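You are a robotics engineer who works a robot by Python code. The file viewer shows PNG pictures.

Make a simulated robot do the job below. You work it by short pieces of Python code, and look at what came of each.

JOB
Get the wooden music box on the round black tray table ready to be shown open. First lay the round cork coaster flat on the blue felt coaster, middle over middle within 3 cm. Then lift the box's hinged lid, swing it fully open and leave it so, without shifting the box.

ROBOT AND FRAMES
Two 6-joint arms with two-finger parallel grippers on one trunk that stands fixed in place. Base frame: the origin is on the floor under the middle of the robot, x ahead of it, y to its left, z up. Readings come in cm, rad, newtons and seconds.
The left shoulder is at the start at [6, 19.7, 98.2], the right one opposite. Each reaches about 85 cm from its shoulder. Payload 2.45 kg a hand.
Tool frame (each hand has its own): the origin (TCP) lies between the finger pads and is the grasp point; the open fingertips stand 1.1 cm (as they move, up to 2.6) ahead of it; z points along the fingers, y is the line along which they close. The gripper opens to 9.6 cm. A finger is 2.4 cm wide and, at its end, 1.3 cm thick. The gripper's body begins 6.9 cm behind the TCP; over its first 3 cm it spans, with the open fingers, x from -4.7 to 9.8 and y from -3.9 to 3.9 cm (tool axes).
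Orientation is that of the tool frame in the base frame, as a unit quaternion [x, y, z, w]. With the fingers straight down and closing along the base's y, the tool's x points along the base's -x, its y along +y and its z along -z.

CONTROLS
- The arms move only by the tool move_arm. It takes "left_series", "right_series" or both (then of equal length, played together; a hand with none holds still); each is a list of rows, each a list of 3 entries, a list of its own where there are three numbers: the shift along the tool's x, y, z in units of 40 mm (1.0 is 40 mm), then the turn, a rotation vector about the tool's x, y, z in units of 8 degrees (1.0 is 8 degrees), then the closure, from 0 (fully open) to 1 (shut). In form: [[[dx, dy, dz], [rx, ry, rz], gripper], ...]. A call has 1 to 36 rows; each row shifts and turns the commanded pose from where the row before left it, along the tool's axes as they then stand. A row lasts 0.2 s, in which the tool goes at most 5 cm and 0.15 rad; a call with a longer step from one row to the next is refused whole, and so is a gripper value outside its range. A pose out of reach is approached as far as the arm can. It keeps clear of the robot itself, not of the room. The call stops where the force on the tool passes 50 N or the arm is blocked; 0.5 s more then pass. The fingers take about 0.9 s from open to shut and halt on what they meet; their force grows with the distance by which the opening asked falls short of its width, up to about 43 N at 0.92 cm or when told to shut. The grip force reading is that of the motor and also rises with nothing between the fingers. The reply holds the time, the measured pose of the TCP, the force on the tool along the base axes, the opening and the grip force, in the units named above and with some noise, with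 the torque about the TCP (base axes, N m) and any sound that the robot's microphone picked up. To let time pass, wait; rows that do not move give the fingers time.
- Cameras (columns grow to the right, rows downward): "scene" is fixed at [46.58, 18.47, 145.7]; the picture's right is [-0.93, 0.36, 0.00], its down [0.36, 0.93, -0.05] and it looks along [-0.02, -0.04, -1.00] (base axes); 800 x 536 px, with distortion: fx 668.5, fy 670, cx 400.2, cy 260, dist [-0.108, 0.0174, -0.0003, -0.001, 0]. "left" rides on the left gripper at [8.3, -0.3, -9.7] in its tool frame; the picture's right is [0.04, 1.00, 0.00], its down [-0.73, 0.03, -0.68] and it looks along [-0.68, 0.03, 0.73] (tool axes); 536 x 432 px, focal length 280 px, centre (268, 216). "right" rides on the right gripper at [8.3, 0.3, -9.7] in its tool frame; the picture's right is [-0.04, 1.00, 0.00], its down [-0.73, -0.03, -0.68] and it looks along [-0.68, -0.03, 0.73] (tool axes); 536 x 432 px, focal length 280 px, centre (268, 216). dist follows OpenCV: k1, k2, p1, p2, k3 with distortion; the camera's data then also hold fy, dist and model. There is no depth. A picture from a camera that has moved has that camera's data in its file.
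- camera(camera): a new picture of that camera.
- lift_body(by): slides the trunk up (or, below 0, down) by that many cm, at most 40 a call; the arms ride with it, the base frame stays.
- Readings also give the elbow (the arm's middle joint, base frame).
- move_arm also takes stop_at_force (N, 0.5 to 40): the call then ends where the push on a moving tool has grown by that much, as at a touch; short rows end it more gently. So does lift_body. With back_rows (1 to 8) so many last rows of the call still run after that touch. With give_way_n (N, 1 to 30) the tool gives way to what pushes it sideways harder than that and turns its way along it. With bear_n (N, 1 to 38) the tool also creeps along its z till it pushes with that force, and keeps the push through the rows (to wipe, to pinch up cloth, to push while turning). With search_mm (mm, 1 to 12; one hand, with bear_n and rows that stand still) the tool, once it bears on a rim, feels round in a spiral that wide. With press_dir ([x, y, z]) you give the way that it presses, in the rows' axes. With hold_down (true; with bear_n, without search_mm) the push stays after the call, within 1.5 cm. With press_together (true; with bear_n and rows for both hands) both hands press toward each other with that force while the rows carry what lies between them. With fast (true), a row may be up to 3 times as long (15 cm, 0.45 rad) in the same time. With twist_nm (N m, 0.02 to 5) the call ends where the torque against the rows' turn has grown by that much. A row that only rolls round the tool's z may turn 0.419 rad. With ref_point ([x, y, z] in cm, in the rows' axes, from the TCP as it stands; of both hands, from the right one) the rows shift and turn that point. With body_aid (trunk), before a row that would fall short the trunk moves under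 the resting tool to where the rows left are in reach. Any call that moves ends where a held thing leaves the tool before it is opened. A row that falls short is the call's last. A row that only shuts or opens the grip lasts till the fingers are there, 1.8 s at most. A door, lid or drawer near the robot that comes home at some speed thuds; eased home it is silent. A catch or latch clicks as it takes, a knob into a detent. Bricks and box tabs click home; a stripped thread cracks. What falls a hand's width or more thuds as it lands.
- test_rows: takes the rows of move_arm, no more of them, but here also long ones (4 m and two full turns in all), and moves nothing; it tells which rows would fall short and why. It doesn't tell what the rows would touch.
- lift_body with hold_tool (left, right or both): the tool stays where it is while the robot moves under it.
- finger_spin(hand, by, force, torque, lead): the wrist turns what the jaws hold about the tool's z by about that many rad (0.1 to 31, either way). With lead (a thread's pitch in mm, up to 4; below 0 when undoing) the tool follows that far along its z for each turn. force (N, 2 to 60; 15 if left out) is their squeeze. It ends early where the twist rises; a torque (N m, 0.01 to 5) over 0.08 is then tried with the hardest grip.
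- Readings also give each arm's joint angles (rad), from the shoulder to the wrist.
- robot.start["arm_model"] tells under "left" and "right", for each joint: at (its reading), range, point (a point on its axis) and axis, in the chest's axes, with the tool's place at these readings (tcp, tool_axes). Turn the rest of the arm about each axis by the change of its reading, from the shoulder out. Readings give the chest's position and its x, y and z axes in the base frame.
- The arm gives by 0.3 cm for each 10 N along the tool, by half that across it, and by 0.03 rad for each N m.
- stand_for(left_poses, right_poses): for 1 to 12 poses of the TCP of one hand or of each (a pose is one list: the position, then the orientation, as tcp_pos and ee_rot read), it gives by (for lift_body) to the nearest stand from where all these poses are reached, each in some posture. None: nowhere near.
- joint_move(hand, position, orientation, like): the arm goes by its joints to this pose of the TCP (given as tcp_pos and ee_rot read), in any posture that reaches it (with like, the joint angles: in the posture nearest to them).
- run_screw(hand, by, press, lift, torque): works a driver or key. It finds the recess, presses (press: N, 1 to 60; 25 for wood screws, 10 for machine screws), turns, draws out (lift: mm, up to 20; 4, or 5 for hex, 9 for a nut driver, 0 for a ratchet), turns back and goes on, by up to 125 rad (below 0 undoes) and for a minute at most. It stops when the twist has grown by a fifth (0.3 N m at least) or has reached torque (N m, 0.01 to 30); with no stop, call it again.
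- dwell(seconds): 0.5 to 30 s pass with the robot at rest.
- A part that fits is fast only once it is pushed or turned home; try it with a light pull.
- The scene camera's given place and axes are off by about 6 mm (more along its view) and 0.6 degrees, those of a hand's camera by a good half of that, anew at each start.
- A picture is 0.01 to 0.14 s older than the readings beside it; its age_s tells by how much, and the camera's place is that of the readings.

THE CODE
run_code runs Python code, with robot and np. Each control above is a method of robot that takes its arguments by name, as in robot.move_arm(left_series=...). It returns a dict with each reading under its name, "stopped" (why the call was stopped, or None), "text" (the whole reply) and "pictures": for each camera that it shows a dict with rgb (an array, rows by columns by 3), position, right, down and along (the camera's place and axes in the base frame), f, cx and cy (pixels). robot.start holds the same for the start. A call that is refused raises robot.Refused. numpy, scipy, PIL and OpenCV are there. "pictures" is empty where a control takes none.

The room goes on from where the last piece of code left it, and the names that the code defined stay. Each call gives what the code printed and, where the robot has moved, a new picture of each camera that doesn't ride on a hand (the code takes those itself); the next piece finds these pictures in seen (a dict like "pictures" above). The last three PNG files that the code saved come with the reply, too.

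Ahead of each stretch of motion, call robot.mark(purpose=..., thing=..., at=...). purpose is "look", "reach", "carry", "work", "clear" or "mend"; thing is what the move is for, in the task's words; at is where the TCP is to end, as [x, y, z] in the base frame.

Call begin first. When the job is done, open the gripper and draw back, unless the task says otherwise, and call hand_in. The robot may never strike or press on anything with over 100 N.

Request:
begin()

```text
The code runs in /workdir/runs/start0.
time_s: 0.0
left_tcp_pos: [38.24, 33.55, 86.66]
left_ee_rot: [-0.001, 1.0, 0.0, 0.003]
left_ft_force: [-1.0, -0.1, -0.4]
left_moment: [0.04, -0.01, 0.03]
left_width: 9.58
left_gripper_force: 0.0
left_joint angles: [0.34, 0.295, 0.0, 2.046, -0.468, 0.759, -0.002]
left_elbow: [18.37, 34.59, 126.05]
right_tcp_pos: [58.12, -8.75, 82.47]
right_ee_rot: [0.0, 1.0, 0.001, 0.002]
right_ft_force: [0.4, 0.6, -0.6]
right_moment: [0.0, 0.02, -0.01]
right_width: 9.59
right_gripper_force: 0.0
right_joint angles: [-0.251, 1.026, 0.0, 1.173, -0.398, 1.091, 0.468]
right_elbow: [35.06, -17.66, 114.59]
trunk travel left (down, up): [-45.7, 13.3]
chest position: [-1.8, -1.9, 98.6]
chest axes: [[0.9998, 0.0, 0.0185], [-0.0004, 0.9998, 0.0196], [-0.0185, -0.0196, 0.9996]]
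at 0 s; pictures: scene
```

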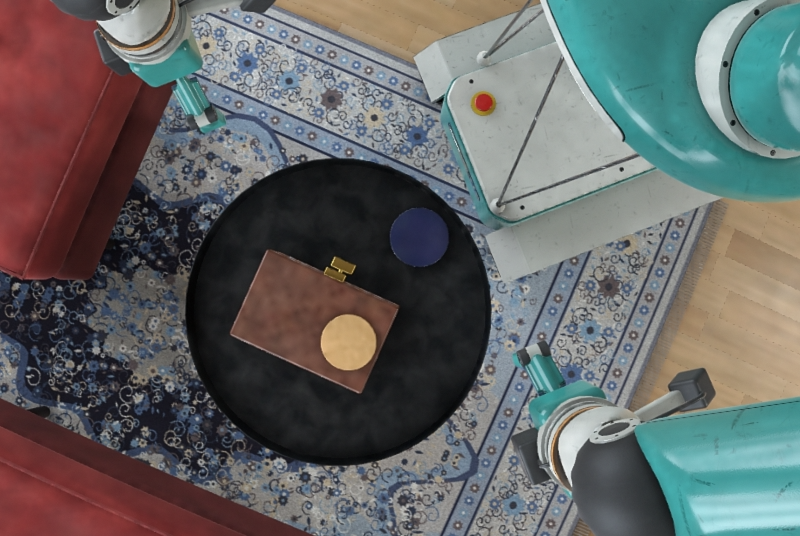

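```python
from PIL import Image
import cv2
print(robot.start.keys())
print(robot.start['arm_model'])
P={}
for c in ['scene','left','right']:
    r=robot.camera(camera=c)
    P[c]=r['pictures'][c]
    print(c,{k:v for k,v in P[c].items() if k!='rgb'})
Image.fromarray(P['left']['rgb']).resize((1072,864),Image.LANCZOS).save('l.png')
Image.fromarray(P['right']['rgb']).resize((1072,864),Image.LANCZOS).save('r.png')
Image.fromarray(P['scene']['rgb']).crop((170,140,510,480)).resize((1190,1190),Image.LANCZOS).save('s.png')
```

```text
dict_keys(['stopped', 'text', 'time_s', 'left_tcp_pos', 'left_ee_rot', 'left_ft_force', 'left_moment', 'left_width', 'left_gripper_force', 'left_joint angles', 'left_elbow', 'right_tcp_pos', 'right_ee_rot', 'right_ft_force', 'right_moment', 'right_width', 'right_gripper_force', 'right_joint angles', 'right_elbow', 'trunk travel left (down, up)', 'chest position', 'chest axes', 'pictures', 'arm_model'])
{'left': {'at': [0.34034, 0.29409, 0.0, 2.045, -0.46792, 0.75887, -0.0014], 'range': [[-2.25147, 2.25147], [-1.46608, 2.05949], [0.0, 0.0], [0.03491, 2.56563], [-2.86234, 2.86234], [-2.00713, 2.00713], [-3.00197, 3.00197]], 'point': [[7.53, 15.92, -15.66], [7.8, 21.64, -0.92], [10.71, 26.01, 7.64], [20.66, 36.92, 26.19], [29.08, 38.36, 21.41], [41.96, 37.83, 6.92], [41.74, 37.56, -0.07]], 'axis': [[0.0173, 0.3613, 0.9323], [-0.34, 0.879, -0.3343], [0.0, 0.0, 0.0], [-0.34, 0.879, -0.3343], [-0.6642, 0.0272, 0.7471], [-0.0032, 0.9992, -0.0392], [0.0326, 0.0393, 0.9987]], 'slides': [False, False, False, False, False, False, False], 'tcp': [41.24, 36.96, -15.21], 'tool_axes': [[-0.9995, -0.0004, 0.0326], [-0.0017, 0.9992, -0.0393], [-0.0326, -0.0393, -0.9987]]}, 'right': {'at': [-0.2515, 1.0266, 0.0, 1.17199, -0.39863, 1.09031, 0.46722], 'range': [[-2.25147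, 2.25147], [-1.46608, 2.05949], [0.0, 0.0], [0.03491, 2.56563], [-2.86234, 2.86234], [-2.00713, 2.00713], [-3.00197, 3.00197]], 'point': [[7.54, -12.67, -15.1], [7.82, -17.8, -0.14], [16.24, -17.46, 5.32], [37.63, -15.26, 15.3], [46.77, -12.22, 13.54], [61.8, -4.83, 3.75], [61.55, -5.09, -3.24]], 'axis': [[-0.0175, 0.3244, -0.9458], [-0.243, 0.9162, 0.3187], [0.0, 0.0, 0.0], [-0.243, 0.9162, 0.3187], [0.7747, 0.3811, -0.5047], [-0.4506, 0.8925, -0.0177], [-0.0354, -0.0377, -0.9987]], 'slides': [False, False, False, False, False, False, False], 'tcp': [61.01, -5.67, -18.38], 'tool_axes': [[-0.9994, 0.0008, 0.0354], [-0.0006, 0.9993, -0.0377], [-0.0354, -0.0377, -0.9987]]}}
scene {'position': array([ 46.58,  18.47, 145.7 ]), 'right': array([-0.9322,  0.3619,  0.    ]), 'down': array([ 0.3615,  0.9311, -0.0482]), 'along': array([-0.0174, -0.0449, -0.9988]), 'f': 668.5, 'cx': 400.2, 'cy': 260.0, 'fy': 670.0, 'dist': array([-0.108 ,  0.0174, -0.0003, -0.001 ,  0.    ]), 'model': 'radial', 'age_s': 0.108}
left {'position': array([29.77, 33.23, 96.31]), 'right': array([-4.040e-02,  9.992e-01,  4.000e-04]), 'down': array([0.7315, 0.0293, 0.6812]), 'along': array([ 0.6807,  0.0279, -0.7321]), 'f': 280.5, 'cx': 268.0, 'cy': 216.0, 'age_s': 0.022}
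right {'position': array([49.78, -8.6 , 92.3 ]), 'right': array([0.0402, 0.9992, 0.0016]), 'down': array([ 0.7328, -0.0305,  0.6798]), 'along': array([ 0.6793, -0.0261, -0.7334]), 'f': 280.5, 'cx': 268.0, 'cy': 216.0, 'age_s': 0.032}
at 0 s; pictures: l.png, r.png, s.png
```

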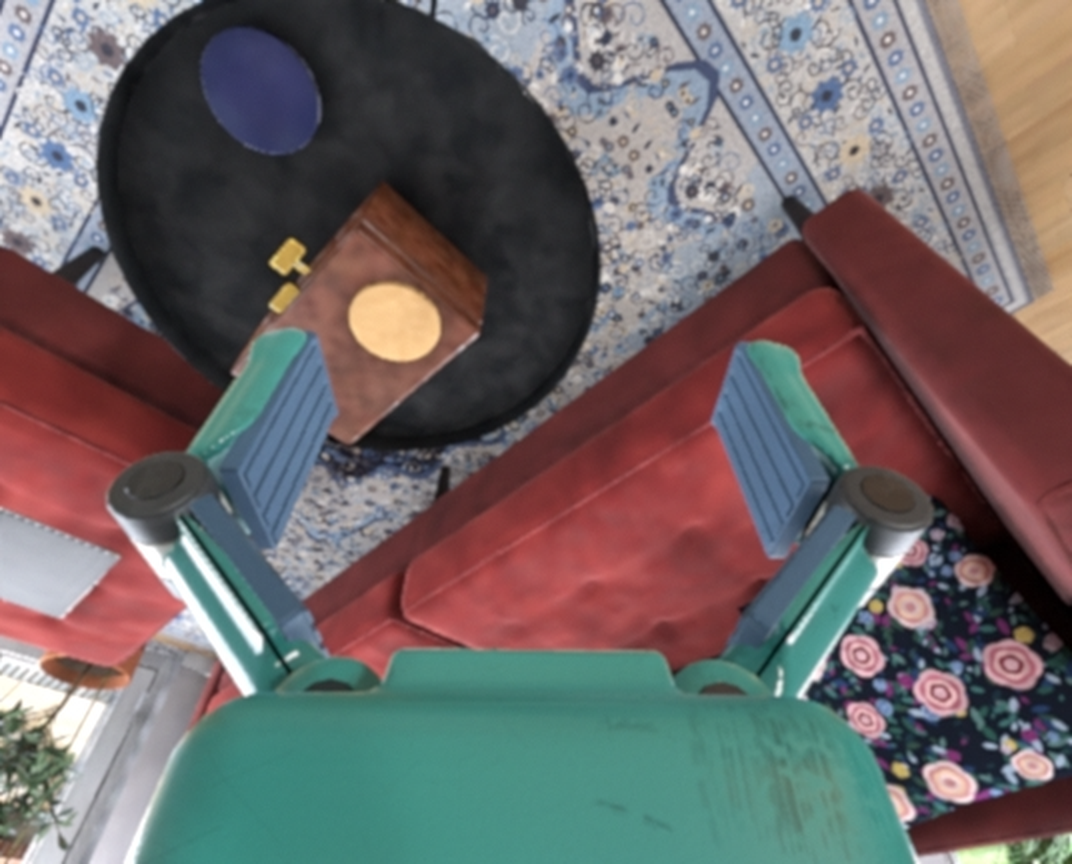

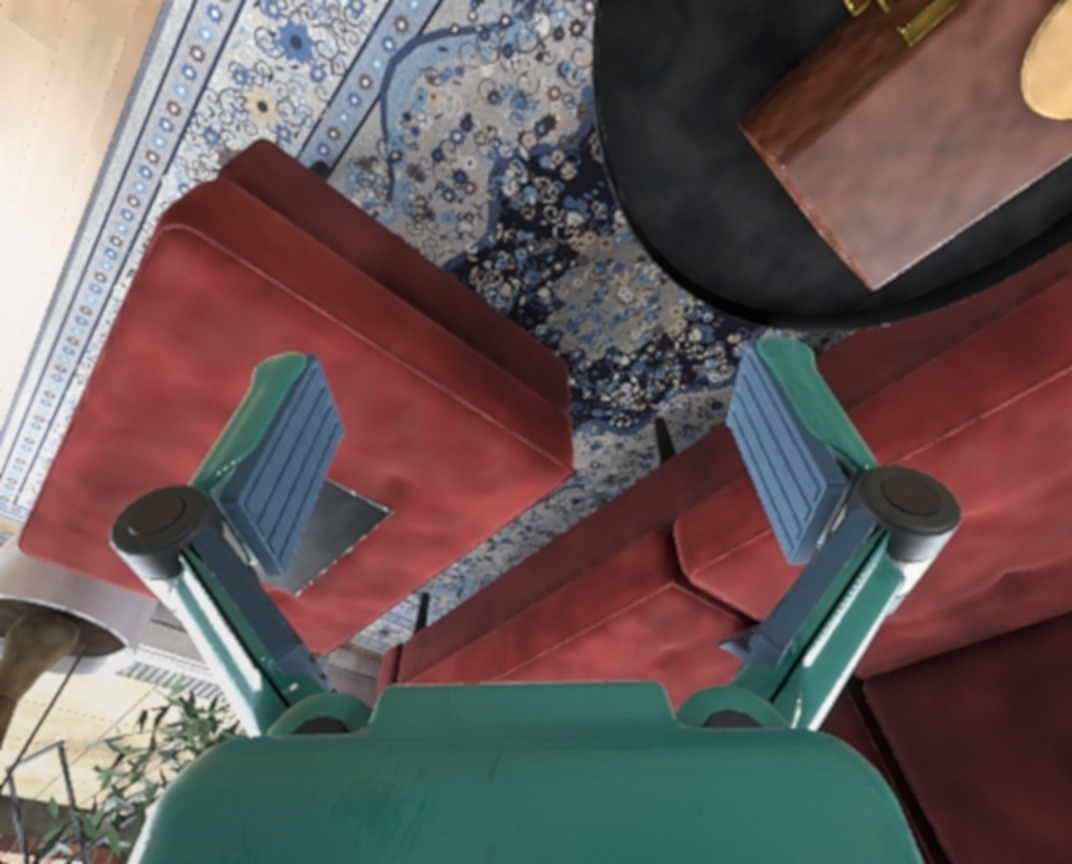

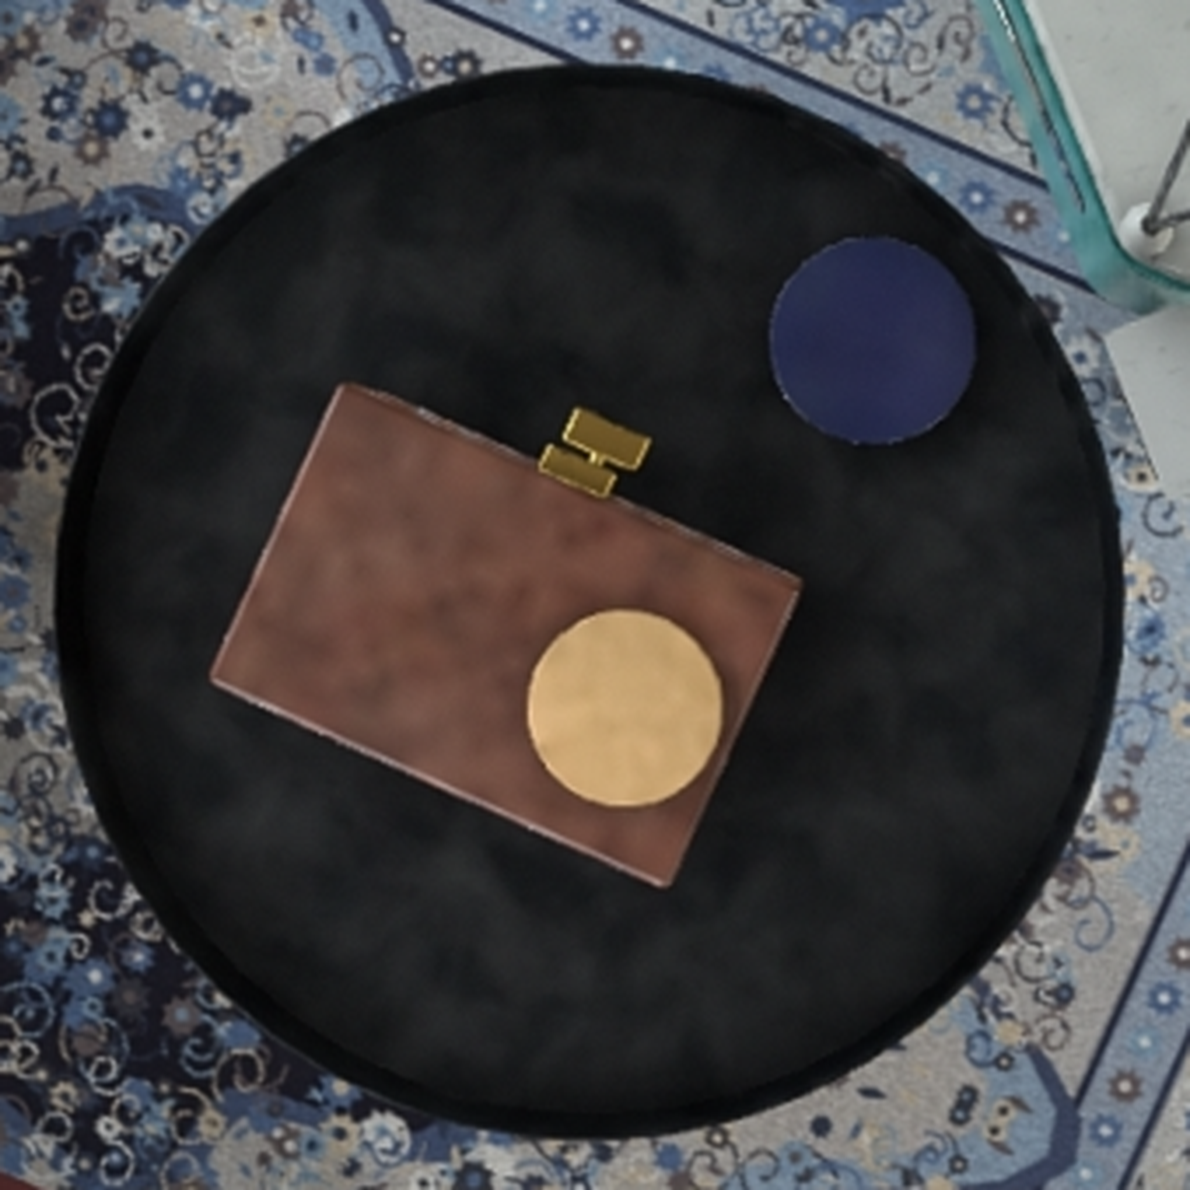

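```python
def avg(c,n=8):
    ims=[];ps=[]
    for i in range(n):
        p=robot.camera(camera=c)['pictures'][c]; ims.append(p['rgb'].astype(float)); ps.append(p)
    p=dict(p); p['rgb']=np.mean(ims,0)
    for k in ['position','right','down','along']:
        p[k]=np.mean([q[k] for q in ps],0)
    return p
def crop(p,box,s,name,gamma=1.0,grid=10):
    im=(255*(np.clip(p['rgb'],0,255)/255.)**gamma).astype(np.uint8)
    x0,y0,x1,y1=box
    a=cv2.resize(im[y0:y1,x0:x1],None,fx=s,fy=s,interpolation=cv2.INTER_CUBIC)
    if grid:
        for x in range((x0//grid+1)*grid,x1,grid):
            X=int((x-x0+.5)*s); cv2.line(a,(X,0),(X,8),(0,255,0),1); cv2.putText(a,str(x),(X-12,20),0,0.4,(0,255,0),1)
        for y in range((y0//grid+1)*grid,y1,grid):
            Y=int((y-y0+.5)*s); cv2.line(a,(0,Y),(8,Y),(0,255,0),1); cv2.putText(a,str(y),(10,Y+4),0,0.4,(0,255,0),1)
    if name: Image.fromarray(a).save(name)
    return a
A={c:avg(c) for c in ['scene','left','right']}
crop(A['left'],(105,80,255,230),8,'l.png',0.7)
crop(A['right'],(356,0,536,160),7,'r.png',0.7)
crop(A['scene'],(220,240,410,400),7,'s.png',0.7)
print(robot.camera(camera='scene')['text'])
```

```text
taken
at 0 s; pictures: l.png, r.png, s.png
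```

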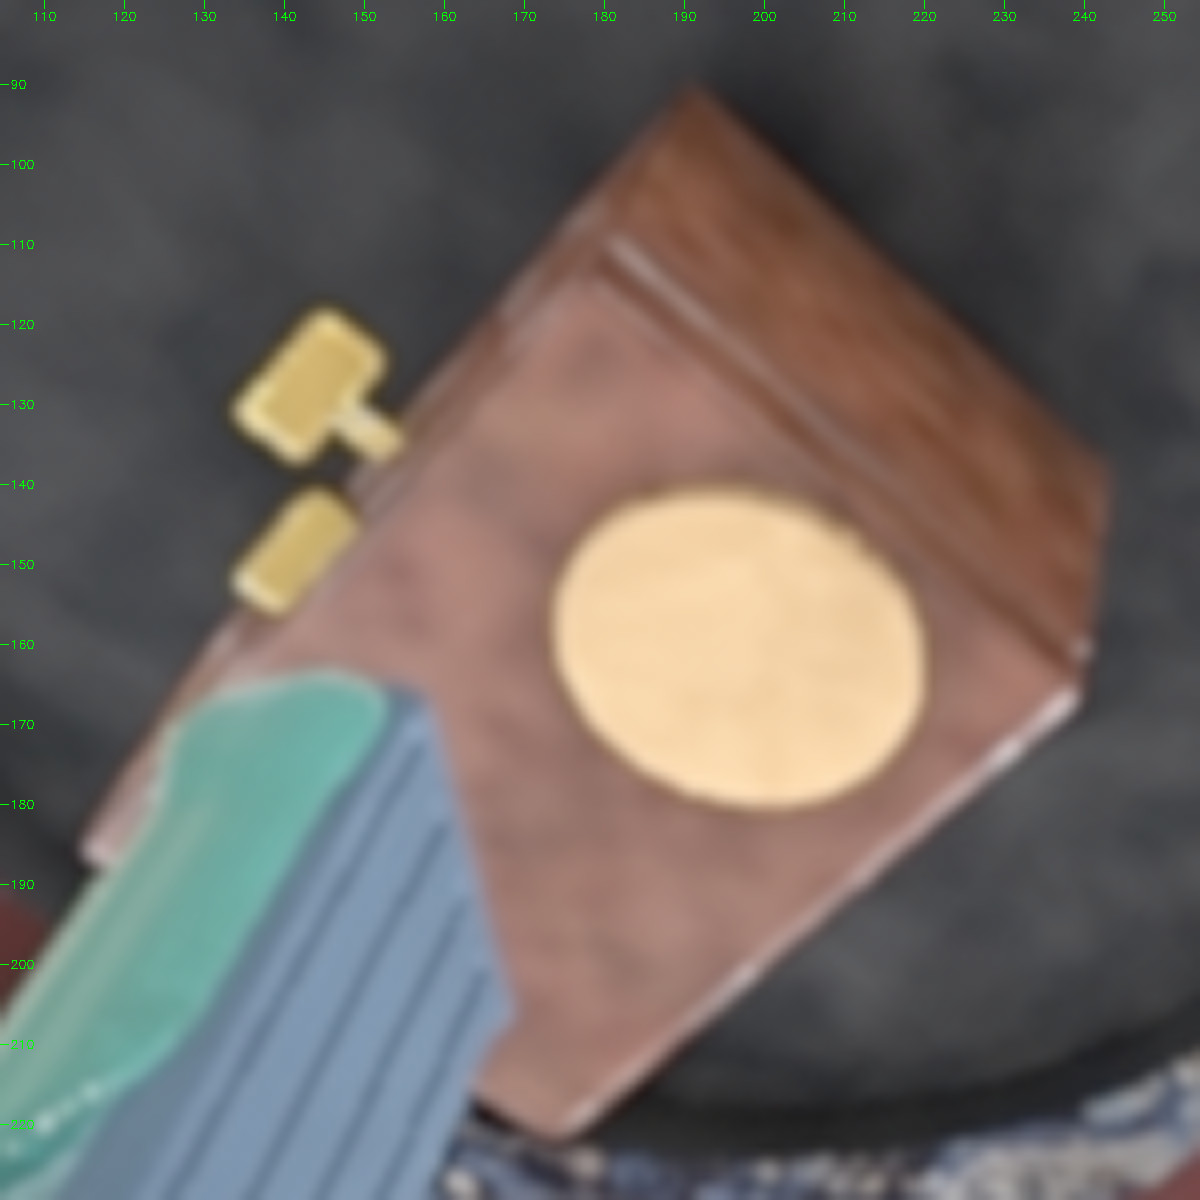

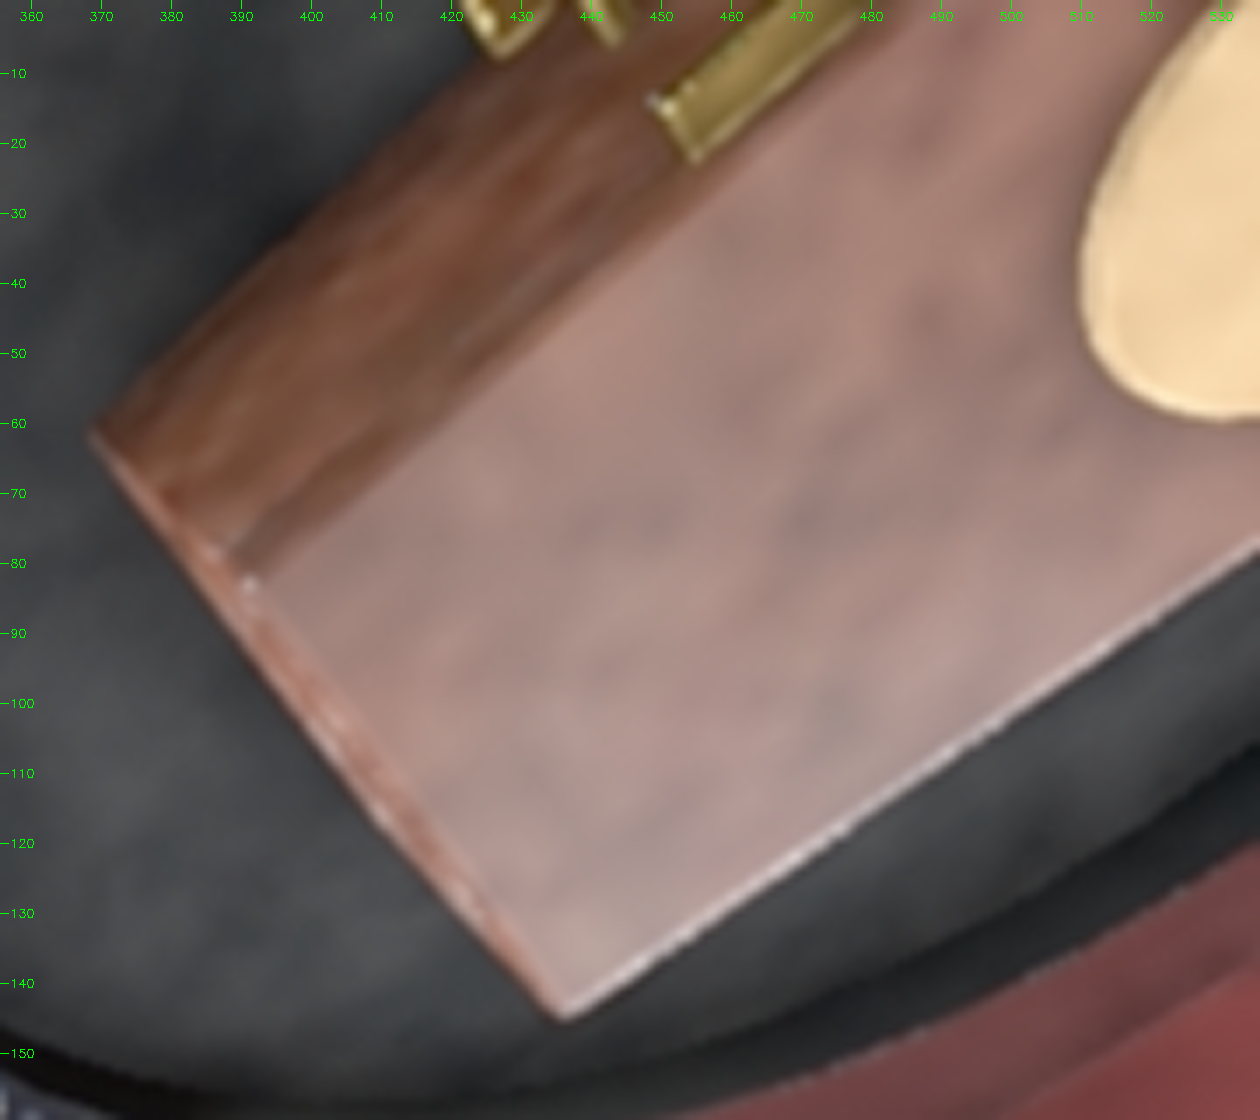

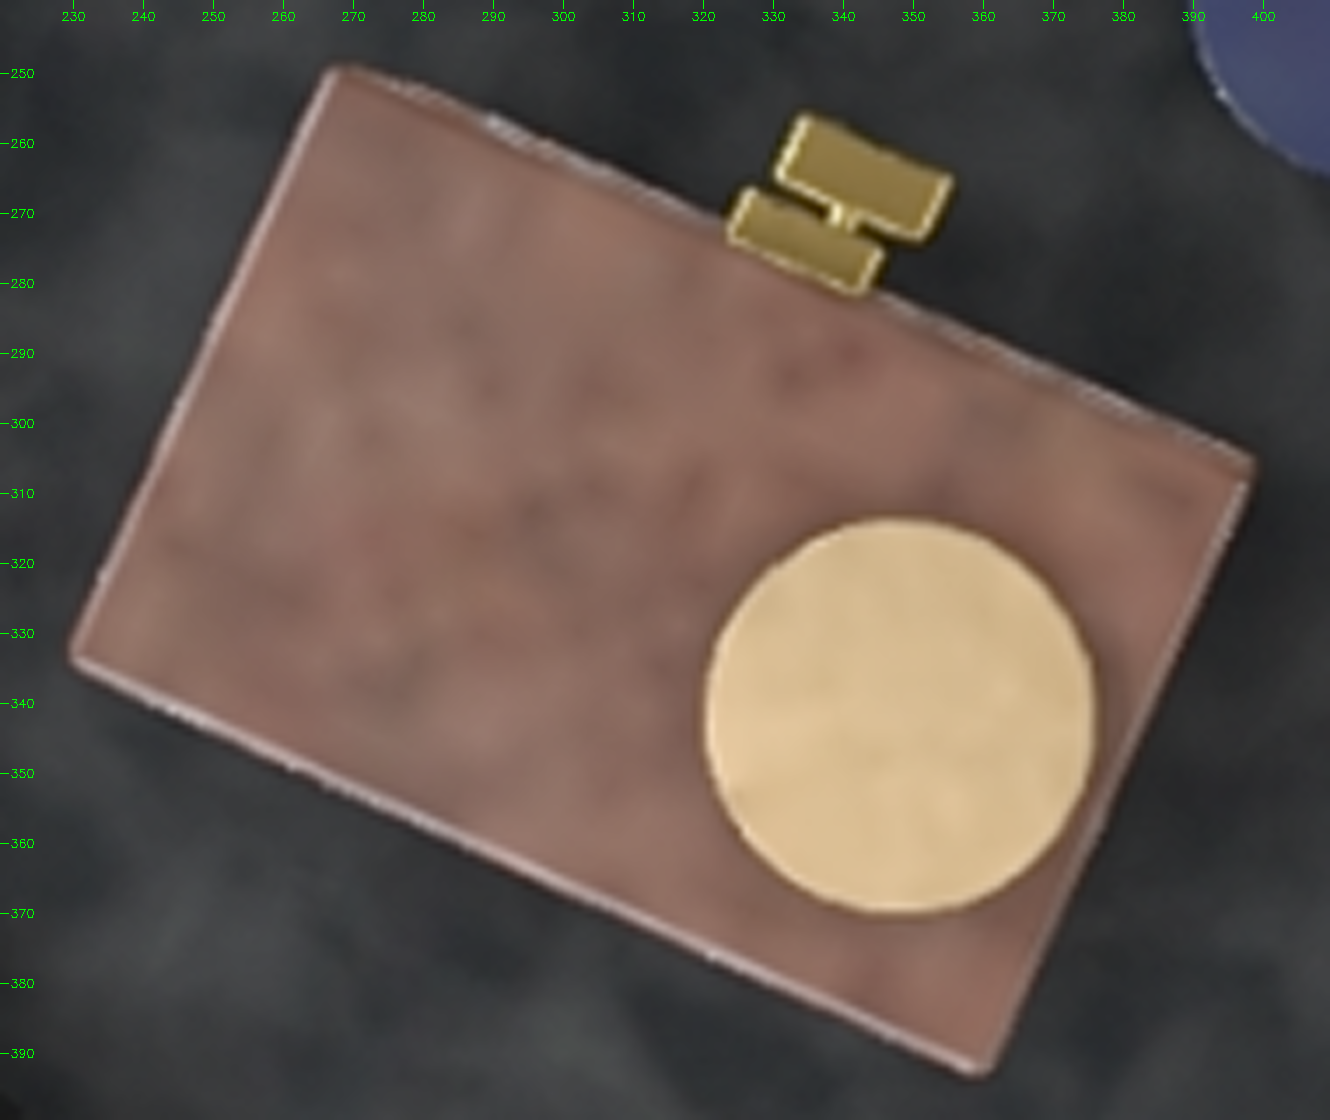

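```python
from scipy.spatial.transform import Rotation as Rot, Slerp
from scipy.optimize import least_squares
def axes(p):
    M=np.array([p['right'],p['down'],p['along']],float).T
    U,_,V=np.linalg.svd(M); return U@V
def Kd(p):
    return np.array([[p['f'],0,p['cx']],[0,p.get('fy',p['f']),p['cy']],[0,0,1.]]), np.array(p.get('dist',np.zeros(5)),float)
def ray(p,uv):
    K,d=Kd(p)
    n=cv2.undistortPoints(np.array(uv,float).reshape(-1,1,2),K,d).reshape(-1,2)
    v=np.c_[n,np.ones(len(n))]@axes(p).T
    v/=np.linalg.norm(v,axis=1)[:,None]
    return np.squeeze(v)
def proj(p,X):
    K,d=Kd(p)
    Y=(np.array(X,float).reshape(-1,3)-p['position'])@axes(p)
    return np.squeeze(cv2.projectPoints(Y,np.zeros(3),np.zeros(3),K,d)[0])
def atz(p,uv,z):
    v=ray(p,uv); t=(z-p['position'][2])/v[...,2]
    return p['position']+v*np.asarray(t)[...,None]
def tri(obs):
    M=np.zeros((3,3));b=np.zeros(3)
    for p,uv in obs:
        v=ray(p,uv);Q=np.eye(3)-np.outer(v,v);M+=Q;b+=Q@p['position']
    X=np.linalg.solve(M,b)
    return X.round(2),[np.round(proj(p,X)-uv,1).tolist() for p,uv in obs]
S=lambda x,y:(A['scene'],np.array([220+x/7-.5,240+y/7-.5]))
L=lambda x,y:(A['left'],np.array([105+x/8-.5,80+y/8-.5]))
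R=lambda x,y:(A['right'],np.array([356+x/7-.5,y/7-.5]))
pts={'backfar':[S(66,662),L(560,1143),R(563,1024)],
'backnear':[S(987,1080),L(1082,698)],
'frontnear':[S(1253,478),L(592,268)],
'frontfar':[S(328,68),L(80,855),R(249,586)],
'cork':[S(900,716),L(738,650)],
'key':[S(864,178),L(309,387)],
'tab':[S(805,241),L(296,552)],
'tabfarout':[S(745,186),L(232,582),R(660,106)],
'tabfarin':[S(724,240),L(278,616),R(695,163)],
'keyfarin':[S(775,178),L(298,465),R(498,58)],
'blue':[(A['scene'],np.array([170+872/3.5-.5,140+341/3.5-.5])),(A['left'],np.array([261/2-.5,91/2-.5]))]}
for k,o in pts.items(): print(k,*tri(o))
```

```text
backfar [70.85 15.43 54.9 ] [[-2.8, 1.7], [-1.0, 0.0], [1.2, -2.9]]
backnear [56.55 29.37 55.23] [[-0.0, 0.8], [-0.6, -0.3]]
frontnear [47.62 20.42 54.89] [[-0.2, 0.8], [-0.6, -0.5]]
frontfar [61.78  6.44 55.17] [[-2.1, 0.9], [-0.4, 0.0], [0.8, -2.7]]
cork [55.58 22.2  55.34] [[-0.1, 0.6], [-0.4, -0.2]]
key [52.97 11.92 49.26] [[-0.4, 1.0], [-0.8, -0.6]]
tab [54.15 13.   54.36] [[-0.4, 1.0], [-0.8, -0.5]]
tabfarout [55.08 11.47 54.23] [[-2.0, 0.9], [-0.3, -0.1], [1.0, -3.2]]
tabfarin [55.83 12.28 54.32] [[-2.1, 0.8], [-0.1, 0.0], [1.1, -3.4]]
keyfarin [55.01 11.12 49.  ] [[-2.6, 1.0], [-0.5, -0.6], [1.3, -3.0]]
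blue [41.04 11.77 45.28] [[-0.2, 0.4], [-0.4, -0.4]]
at 0 s; pictures: none, as the robot has not moved
```

```python
from scipy.ndimage import map_coordinates, gaussian_filter1d
def edgepts(p,c,rmin,rmax,fn,n=90,sign=-1):
    g=fn(p['rgb'].astype(float)); out=[]
    for a in np.linspace(0,2*np.pi,n,endpoint=False):
        r=np.arange(rmin,rmax,.1); x=c[0]+r*np.cos(a); y=c[1]+r*np.sin(a)
        v=map_coordinates(g,[y,x],order=1,mode='nearest'); d=sign*gaussian_filter1d(v,6,order=1)
        i=np.argmax(d); out.append([x[i],y[i]])
    return np.array(out)
def circ(X):
    f=least_squares(lambda q:np.linalg.norm(X[:,:2]-q[:2],axis=1)-q[2],[*X[:,:2].mean(0),4],loss='soft_l1',f_scale=.05)
    return f.x.round(2),np.median(abs(f.fun)).round(3)
G=lambda im:im[...,1]; B=lambda im:im[...,2]
es=edgepts(A['scene'],(348,342),25,30.5,G); el=edgepts(A['left'],(197,161),15,28,G)
for z in [55.2,55.6,56]: print('cork',z,circ(atz(A['scene'],es,z)),circ(atz(A['left'],el,z)))
bs=edgepts(A['scene'],(419,237),24,34,B); bl=edgepts(A['left'],(130,45),20,40,B)
for z in [45,45.4]: print('blue',z,circ(atz(A['scene'],bs,z)),circ(atz(A['left'],bl,z)))
ts=edgepts(A['scene'],(339,311),146,157,lambda im:np.minimum(im.max(2),70),sign=1)
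print('tray',circ(atz(A['scene'],ts,47.5)))
for z in [45,46,47,48,49]:
    print(z,circ(atz(A['scene'],ts,z)),atz(A['left'],np.array([[97,170],[599,260],[420,448]])/2-.5,z).round(1).tolist())
for z in [44.5,45,45.5,46]: print(z,atz(*L(695,85),z).round(2),atz(*L(1112,470),z).round(2),atz(*R(88,432),z).round(2))
crop(A['scene'],(370,160,510,300),7,'s.png',0.5)
crop(A['left'],(40,0,310,230),4,'l.png',0.5,20)

st=robot.start
AM=st['arm_model']; CP=np.array(st['chest position']); CA=np.array(st['chest axes']).T
def fk(h,q):
    m=AM[h]; T=np.eye(4); js=[]
    for i in range(7):
        a=np.array(m['axis'][i]); p=np.array(m['point'][i]); js.append(CP+CA@(T[:3,:3]@p+T[:3,3]))
        Rr=Rot.from_rotvec(a*(q[i]-m['at'][i])).as_matrix(); Ti=np.eye(4); Ti[:3,:3]=Rr; Ti[:3,3]=p-Rr@p; T=T@Ti
    return CP+CA@(T[:3,:3]@m['tcp']+T[:3,3]), CA@T[:3,:3]@np.array(m['tool_axes']).T, np.array(js)
print(fk('left',st['left_joint angles']))
```

```text
cork 55.2 (array([55.58, 22.16,  3.76]), np.float64(0.014)) (array([55.93, 22.26,  3.83]), np.float64(0.029))
cork 55.6 (array([55.54, 22.14,  3.75]), np.float64(0.014)) (array([55.67, 22.36,  3.79]), np.float64(0.028))
cork 56 (array([55.5 , 22.12,  3.73]), np.float64(0.014)) (array([55.42, 22.47,  3.76]), np.float64(0.028))
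blue 45 (array([40.95, 11.69,  4.49]), np.float64(0.027)) (array([41.48, 11.68,  4.57]), np.float64(0.071))
blue 45.4 (array([40.97, 11.72,  4.48]), np.float64(0.027)) (array([41.39, 11.84,  4.53]), np.float64(0.07))
tray (array([56.22, 17.64, 22.54]), np.float64(0.025))
45 (array([56.47, 17.62, 23.11]), np.float64(0.026)) [[47.8, -4.3, 45.0], [54.3, 40.3, 45.0], [80.7, 20.3, 45.0]]
46 (array([56.37, 17.63, 22.88]), np.float64(0.026)) [[47.4, -3.6, 46.0], [53.8, 40.1, 46.0], [79.7, 20.6, 46.0]]
47 (array([56.27, 17.64, 22.65]), np.float64(0.026)) [[47.1, -2.8, 47.0], [53.4, 40.0, 47.0], [78.7, 20.8, 47.0]]
48 (array([56.17, 17.65, 22.42]), np.float64(0.025)) [[46.7, -2.1, 48.0], [52.9, 39.9, 48.0], [77.7, 21.1, 48.0]]
49 (array([56.07, 17.66, 22.19]), np.float64(0.025)) [[46.4, -1.4, 49.0], [52.4, 39.7, 49.0], [76.7, 21.3, 49.0]]
44.5 [47.91 20.34 44.5 ] [56.85 29.43 44.5 ] [62.26  6.38 44.5 ]
45 [47.74 20.46 45.  ] [56.59 29.47 45.  ] [62.13  6.22 45.  ]
45.5 [47.56 20.59 45.5 ] [56.33 29.5  45.5 ] [62.    6.07 45.5 ]
46 [47.39 20.71 46.  ] [56.07 29.54 46.  ] [61.87  5.91 46.  ]
(array([39.6597485 , 35.30662825, 84.83637681]), array([[-9.99878222e-01,  1.91493870e-04, -1.58246834e-02],
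       [ 5.67905571e-04,  9.99759448e-01, -2.02863671e-02],
       [ 1.57798176e-02, -2.03231731e-02, -9.99636726e-01]]), array([[  6.011836  ,  14.323752  ,  83.397601  ],
       [  6.00680645,  19.75370512,  98.24881159],
       [  8.76468618,  23.95600728, 106.94170022],
       [ 18.38467587,  34.50010198, 125.87236452],
       [ 26.88503257,  36.02260122, 121.26390703],
       [ 40.00802991,  35.75530787, 106.98707764],
       [ 39.90544381,  35.61837714,  99.99075496]]))
at 0 s; pictures: s.png, l.png
```

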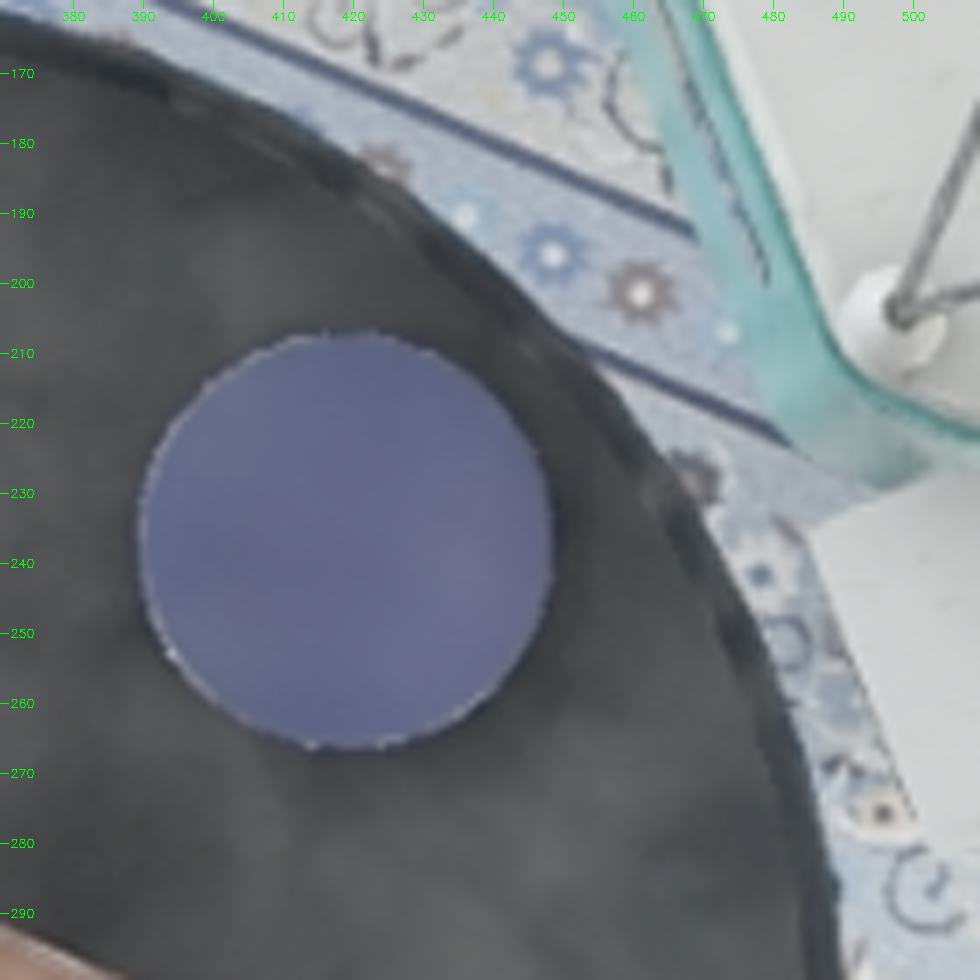

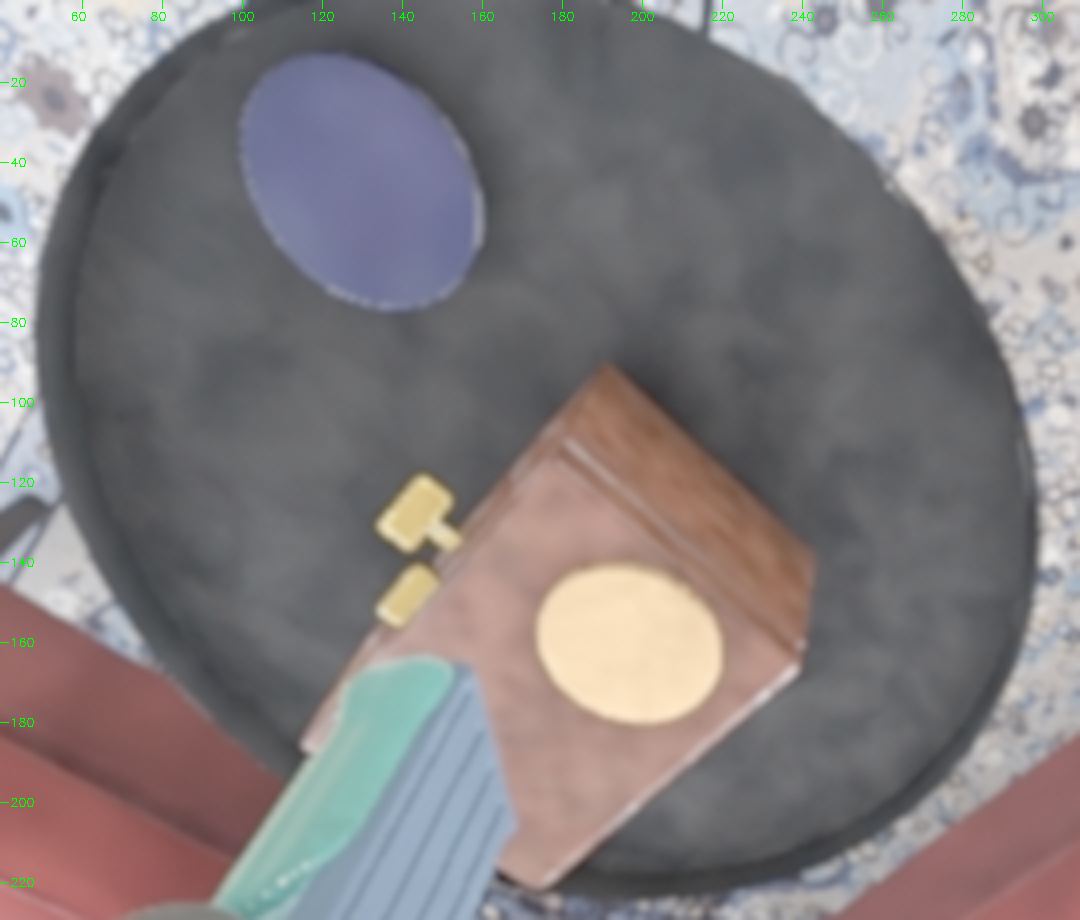

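```python
CA=np.array(st['chest axes'])
print(fk('left',st['left_joint angles'])[0])
def ik(h,p,Rm,q0):
    rg=np.array(AM[h]['range']); idx=[0,1,3,4,5,6]
    def f(x):
        q=np.zeros(7);q[idx]=x; a,b,_=fk(h,q)
        return np.r_[a-p,20*Rot.from_matrix(b@Rm.T).as_rotvec()]
    s=least_squares(f,np.clip(np.array(q0)[idx],rg[idx,0]+1e-4,rg[idx,1]-1e-4),bounds=(rg[idx,0],rg[idx,1]))
    q=np.zeros(7);q[idx]=s.x; return q,np.linalg.norm(s.fun)
DOWN=np.diag([-1.,1,-1])
def Ryaw(d): return Rot.from_euler('z',d,degrees=True).as_matrix()@DOWN
hv=np.array([-.714,.700,0]);hv/=np.linalg.norm(hv); ZZ=np.array([0,0,1.]); nv=np.cross(ZZ,hv); print(nv)
def Rpitch(a):
    a=np.radians(a); z=-nv*np.cos(a)-ZZ*np.sin(a); return np.array([hv,np.cross(z,hv),z]).T
H=np.array([63.7,22.4,53.9])
def lidpt(th,r,t):
    th=np.radians(th); return H+r*(nv*np.cos(th)+ZZ*np.sin(th))+t*(-nv*np.sin(th)+ZZ*np.cos(th))
poses=[(np.array([55.6,22.2,65]),Ryaw(10)),(np.array([55.6,22.2,56.9]),Ryaw(10)),(np.array([41,11.8,60]),Ryaw(10)),(np.array([41,11.8,47]),Ryaw(10))]
for th,a in [(0,30),(20,35),(45,48),(70,62),(90,75),(110,88),(125,95)]:
    Rm=Rpitch(a); poses.append((lidpt(th,13,.6)-2.5*Rm[:,2],Rm))
for h in ['left','right']:
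    q=st[h+'_joint angles']
    for p,Rm in poses:
        q,e=ik(h,p,Rm,q); j=fk(h,q)[2]; print(h,p.round(1),q.round(2),round(e,2),j[3].round(0),j[5].round(0))
print(robot.stand_for(left_poses=[list(map(float,np.r_[p,Rot.from_matrix(Rm).as_quat()])) for p,Rm in poses])['text'])
```

```text
[39.11006214 34.69213365 81.8648891 ]
[-0.70007141 -0.71407284  0.        ]
left [55.6 22.2 65. ] [ 0.11  1.03  0.    1.48 -0.65  0.66  0.59] 0.0 [ 37.  28. 108.] [56. 22. 87.]
left [55.6 22.2 56.9] [ 0.17  1.22  0.    1.35 -0.73  0.58  0.62] 0.0 [ 38.  28. 101.] [56. 22. 79.]
left [41.  11.8 60. ] [-0.06  1.08  0.    2.03 -1.53  0.39  1.75] 0.0 [ 38.  23. 108.] [41. 12. 82.]
left [41.  11.8 47. ] [ 0.08  1.44  0.    1.74 -1.83  0.4   1.93] 0.0 [40. 22. 96.] [41. 12. 69.]
left [53.1 11.6 55.8] [-0.26  1.66  0.    1.5  -2.01  1.37  1.34] 0.0 [38.  9. 93.] [40. -2. 67.]
left [53.9 12.4 60.3] [-0.27  1.47  0.    1.66 -1.96  1.27  1.31] 0.0 [38. 11. 99.] [41. -1. 73.]
left [56.4 14.9 65.4] [-0.22  1.2   0.    1.74 -1.85  1.    1.07] 0.0 [ 38.  17. 107.] [46.  4. 82.]
left [60.2 18.8 68.5] [-0.1   1.05  0.    1.6  -1.48  0.74  0.54] 0.0 [ 37.  22. 110.] [53. 11. 88.]
left [63.7 22.4 69.3] [ 0.01  1.07  0.    1.28 -0.9   0.75 -0.16] 0.0 [ 37.  25. 108.] [60. 18. 91.]
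left [67.1 25.9 68.4] [ 0.11  1.32  0.    0.62 -0.45  1.13 -0.72] 0.0 [39. 25. 99.] [67. 25. 91.]
left [69.4 28.2 66.7] [ 0.18  1.49  0.    0.23 -0.34  1.3  -0.89] 2.46 [39. 25. 93.] [67. 29. 89.]
right [55.6 22.2 65. ] [-0.64  1.81  0.    0.23 -0.29  1.18  0.56] 2.39 [31.  2. 93.] [53. 20. 87.]
right [55.6 22.2 56.9] [-0.6   1.93  0.    0.23 -0.31  1.01  0.57] 3.76 [31.  1. 88.] [51. 19. 80.]
right [41.  11.8 60. ] [-0.62  1.38  0.    1.52 -0.64  0.47  1.04] 0.0 [ 34.  -2. 106.] [41. 12. 82.]
right [41.  11.8 47. ] [-0.54  1.75  0.    1.18 -0.71  0.44  1.04] 0.0 [34. -1. 94.] [41. 12. 69.]
right [53.1 11.6 55.8] [-0.21  1.64  0.    1.54 -0.4  -0.91  1.23] 0.0 [ 38. -11.  94.] [40. -2. 67.]
right [53.9 12.4 60.3] [-0.29  1.48  0.    1.65 -0.29 -0.77  1.23] 0.0 [ 38. -10. 100.] [41. -1. 73.]
right [56.4 14.9 65.4] [-0.42  1.33  0.    1.54 -0.03 -0.31  1.14] 0.0 [ 37.  -8. 106.] [46.  4. 82.]
right [60.2 18.8 68.5] [-0.52  1.41  0.    1.05 -0.39  0.36  1.57] 0.0 [ 35.  -4. 105.] [53. 11. 88.]
right [63.7 22.4 69.3] [-0.56  1.74  0.    0.23 -0.25  0.97  1.41] 2.67 [33. -0. 94.] [56. 16. 90.]
right [67.1 25.9 68.4] [-0.59  1.75  0.    0.23 -0.3   0.95  1.46] 9.36 [33.  0. 94.] [56. 17. 90.]
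right [69.4 28.2 66.7] [-0.59  1.78  0.    0.23 -0.32  0.92  1.47] 13.5 [32.  0. 93.] [55. 18. 89.]
by: None
at 0 s; pictures: scene
```

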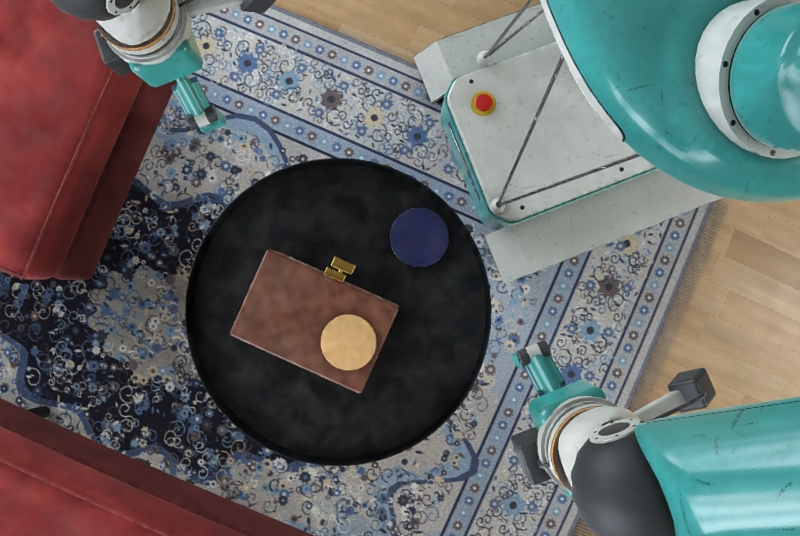

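```python
CA=np.array(st['chest axes']).T
last=st
def pose(r=None,h='left'):
    r=r or last; return np.array(r[h+'_tcp_pos'],float),Rot.from_quat(r[h+'_ee_rot']).as_matrix()
def rows_from(p0,R0,seq):
    rows=[]
    for p,Rm,g in seq:
        d=R0.T@(p-p0)/4; w=np.degrees(Rot.from_matrix(R0.T@Rm).as_rotvec())/8
        rows.append([d.tolist(),w.tolist(),float(g)]); p0,R0=p,Rm
    return rows
def show(r):
    for k in ['stopped','time_s','left_tcp_pos','left_ee_rot','left_ft_force','left_moment','left_width','left_gripper_force','left_joint angles','chest position']: print(k,r.get(k))
poses=[(np.array([55.6,22.2,65]),Ryaw(10)),(np.array([55.6,22.2,56.9]),Ryaw(10)),(np.array([55.6,22.2,62]),Ryaw(10)),(np.array([41,11.8,60]),Ryaw(10)),(np.array([41,11.8,47]),Ryaw(10)),(np.array([41,11.8,56]),Ryaw(10))]
Rm=Rpitch(30); poses.append((lidpt(0,13,.6)-6.5*Rm[:,2],Rm))
for th,a in [(0,30),(20,35),(45,48),(70,62),(90,72),(110,80),(120,85)]:
    Rm=Rpitch(a); poses.append((lidpt(th,13,.6)-2.5*Rm[:,2],Rm))
print(robot.test_rows(left_series=rows_from(*pose(),[(p,Rm,0) for p,Rm in poses]))['text'])
```

```text
every row is in reach
at 0 s; pictures: scene
```

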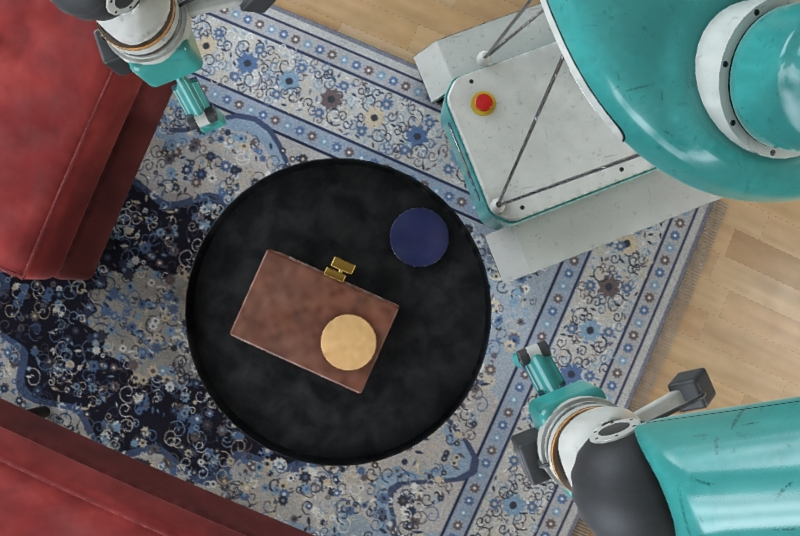

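```python
from math import comb
def ease(s): return s*s*(3-2*s)
def bez(ctrl,s):
    n=len(ctrl)-1; return sum(comb(n,i)*s**i*(1-s)**(n-i)*np.array(c,float) for i,c in enumerate(ctrl))
def path(ctrl,R0,R1,g0,g1,n):
    sl=Slerp([0,1],Rot.from_matrix([R0,R1])); out=[]
    for i in range(1,n+1):
        s=ease(i/n); out.append((bez(ctrl,s),sl(s).as_matrix(),g0+(g1-g0)*s))
    return out
def go(seq,**kw):
    global last
    last=robot.move_arm(left_series=rows_from(*pose(),seq),**kw); show(last); return last
gw=lambda w:1-w/9.6
p0,R0=pose()
robot.mark(purpose='reach',thing='round cork coaster',at=[55.6,22.25,57.0])
r=go(path([p0,[55.6,22.25,74],[55.6,22.25,62]],R0,Ryaw(10),gw(8.8),gw(8.8),14))
print(r['text'],r['pictures'].keys())
B1=avg('left')
crop(B1,(0,0,536,432),2.5,'l.png',0.8,20)
```

```text
stopped None
time_s 3.9
left_tcp_pos [55.5, 22.47, 61.86]
left_ee_rot [-0.087, 0.996, 0.001, 0.001]
left_ft_force [0.4, 0.0, -0.7]
left_moment [0.01, 0.04, -0.01]
left_width 8.8
left_gripper_force 0.1
left_joint angles [0.185, 1.23, 0.0, 1.307, -0.572, 0.639, 0.463]
chest position [-1.79, -1.89, 98.6]
time_s: 3.9
left_tcp_pos: [55.5, 22.47, 61.86]
left_ee_rot: [-0.087, 0.996, 0.001, 0.001]
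left_ft_force: [0.4, 0.0, -0.7]
left_moment: [0.01, 0.04, -0.01]
left_width: 8.8
left_gripper_force: 0.1
left_joint angles: [0.185, 1.23, 0.0, 1.307, -0.572, 0.639, 0.463]
left_elbow: [38.22, 28.18, 103.31]
right_tcp_pos: [57.98, -8.84, 82.58]
right_ee_rot: [0.0, 1.0, 0.002, 0.003]
right_ft_force: [0.4, 0.0, 0.6]
right_moment: [-0.02, 0.0, 0.01]
right_width: 9.59
right_gripper_force: 0.0
right_joint angles: [-0.251, 1.023, 0.0, 1.18, -0.4, 1.084, 0.469]
right_elbow: [35.47, -17.48, 114.58]
left joints allow a turn about the tool's z of: [3.491, -2.443]
trunk travel left (down, up): [-45.7, 13.3]
chest position: [-1.79, -1.89, 98.6]
chest axes: [[0.9998, 0.0, 0.0183], [-0.0003, 0.9998, 0.0195], [-0.0183, -0.0196, 0.9996]] dict_keys([])
at 4 s; pictures: scene, l.png
```

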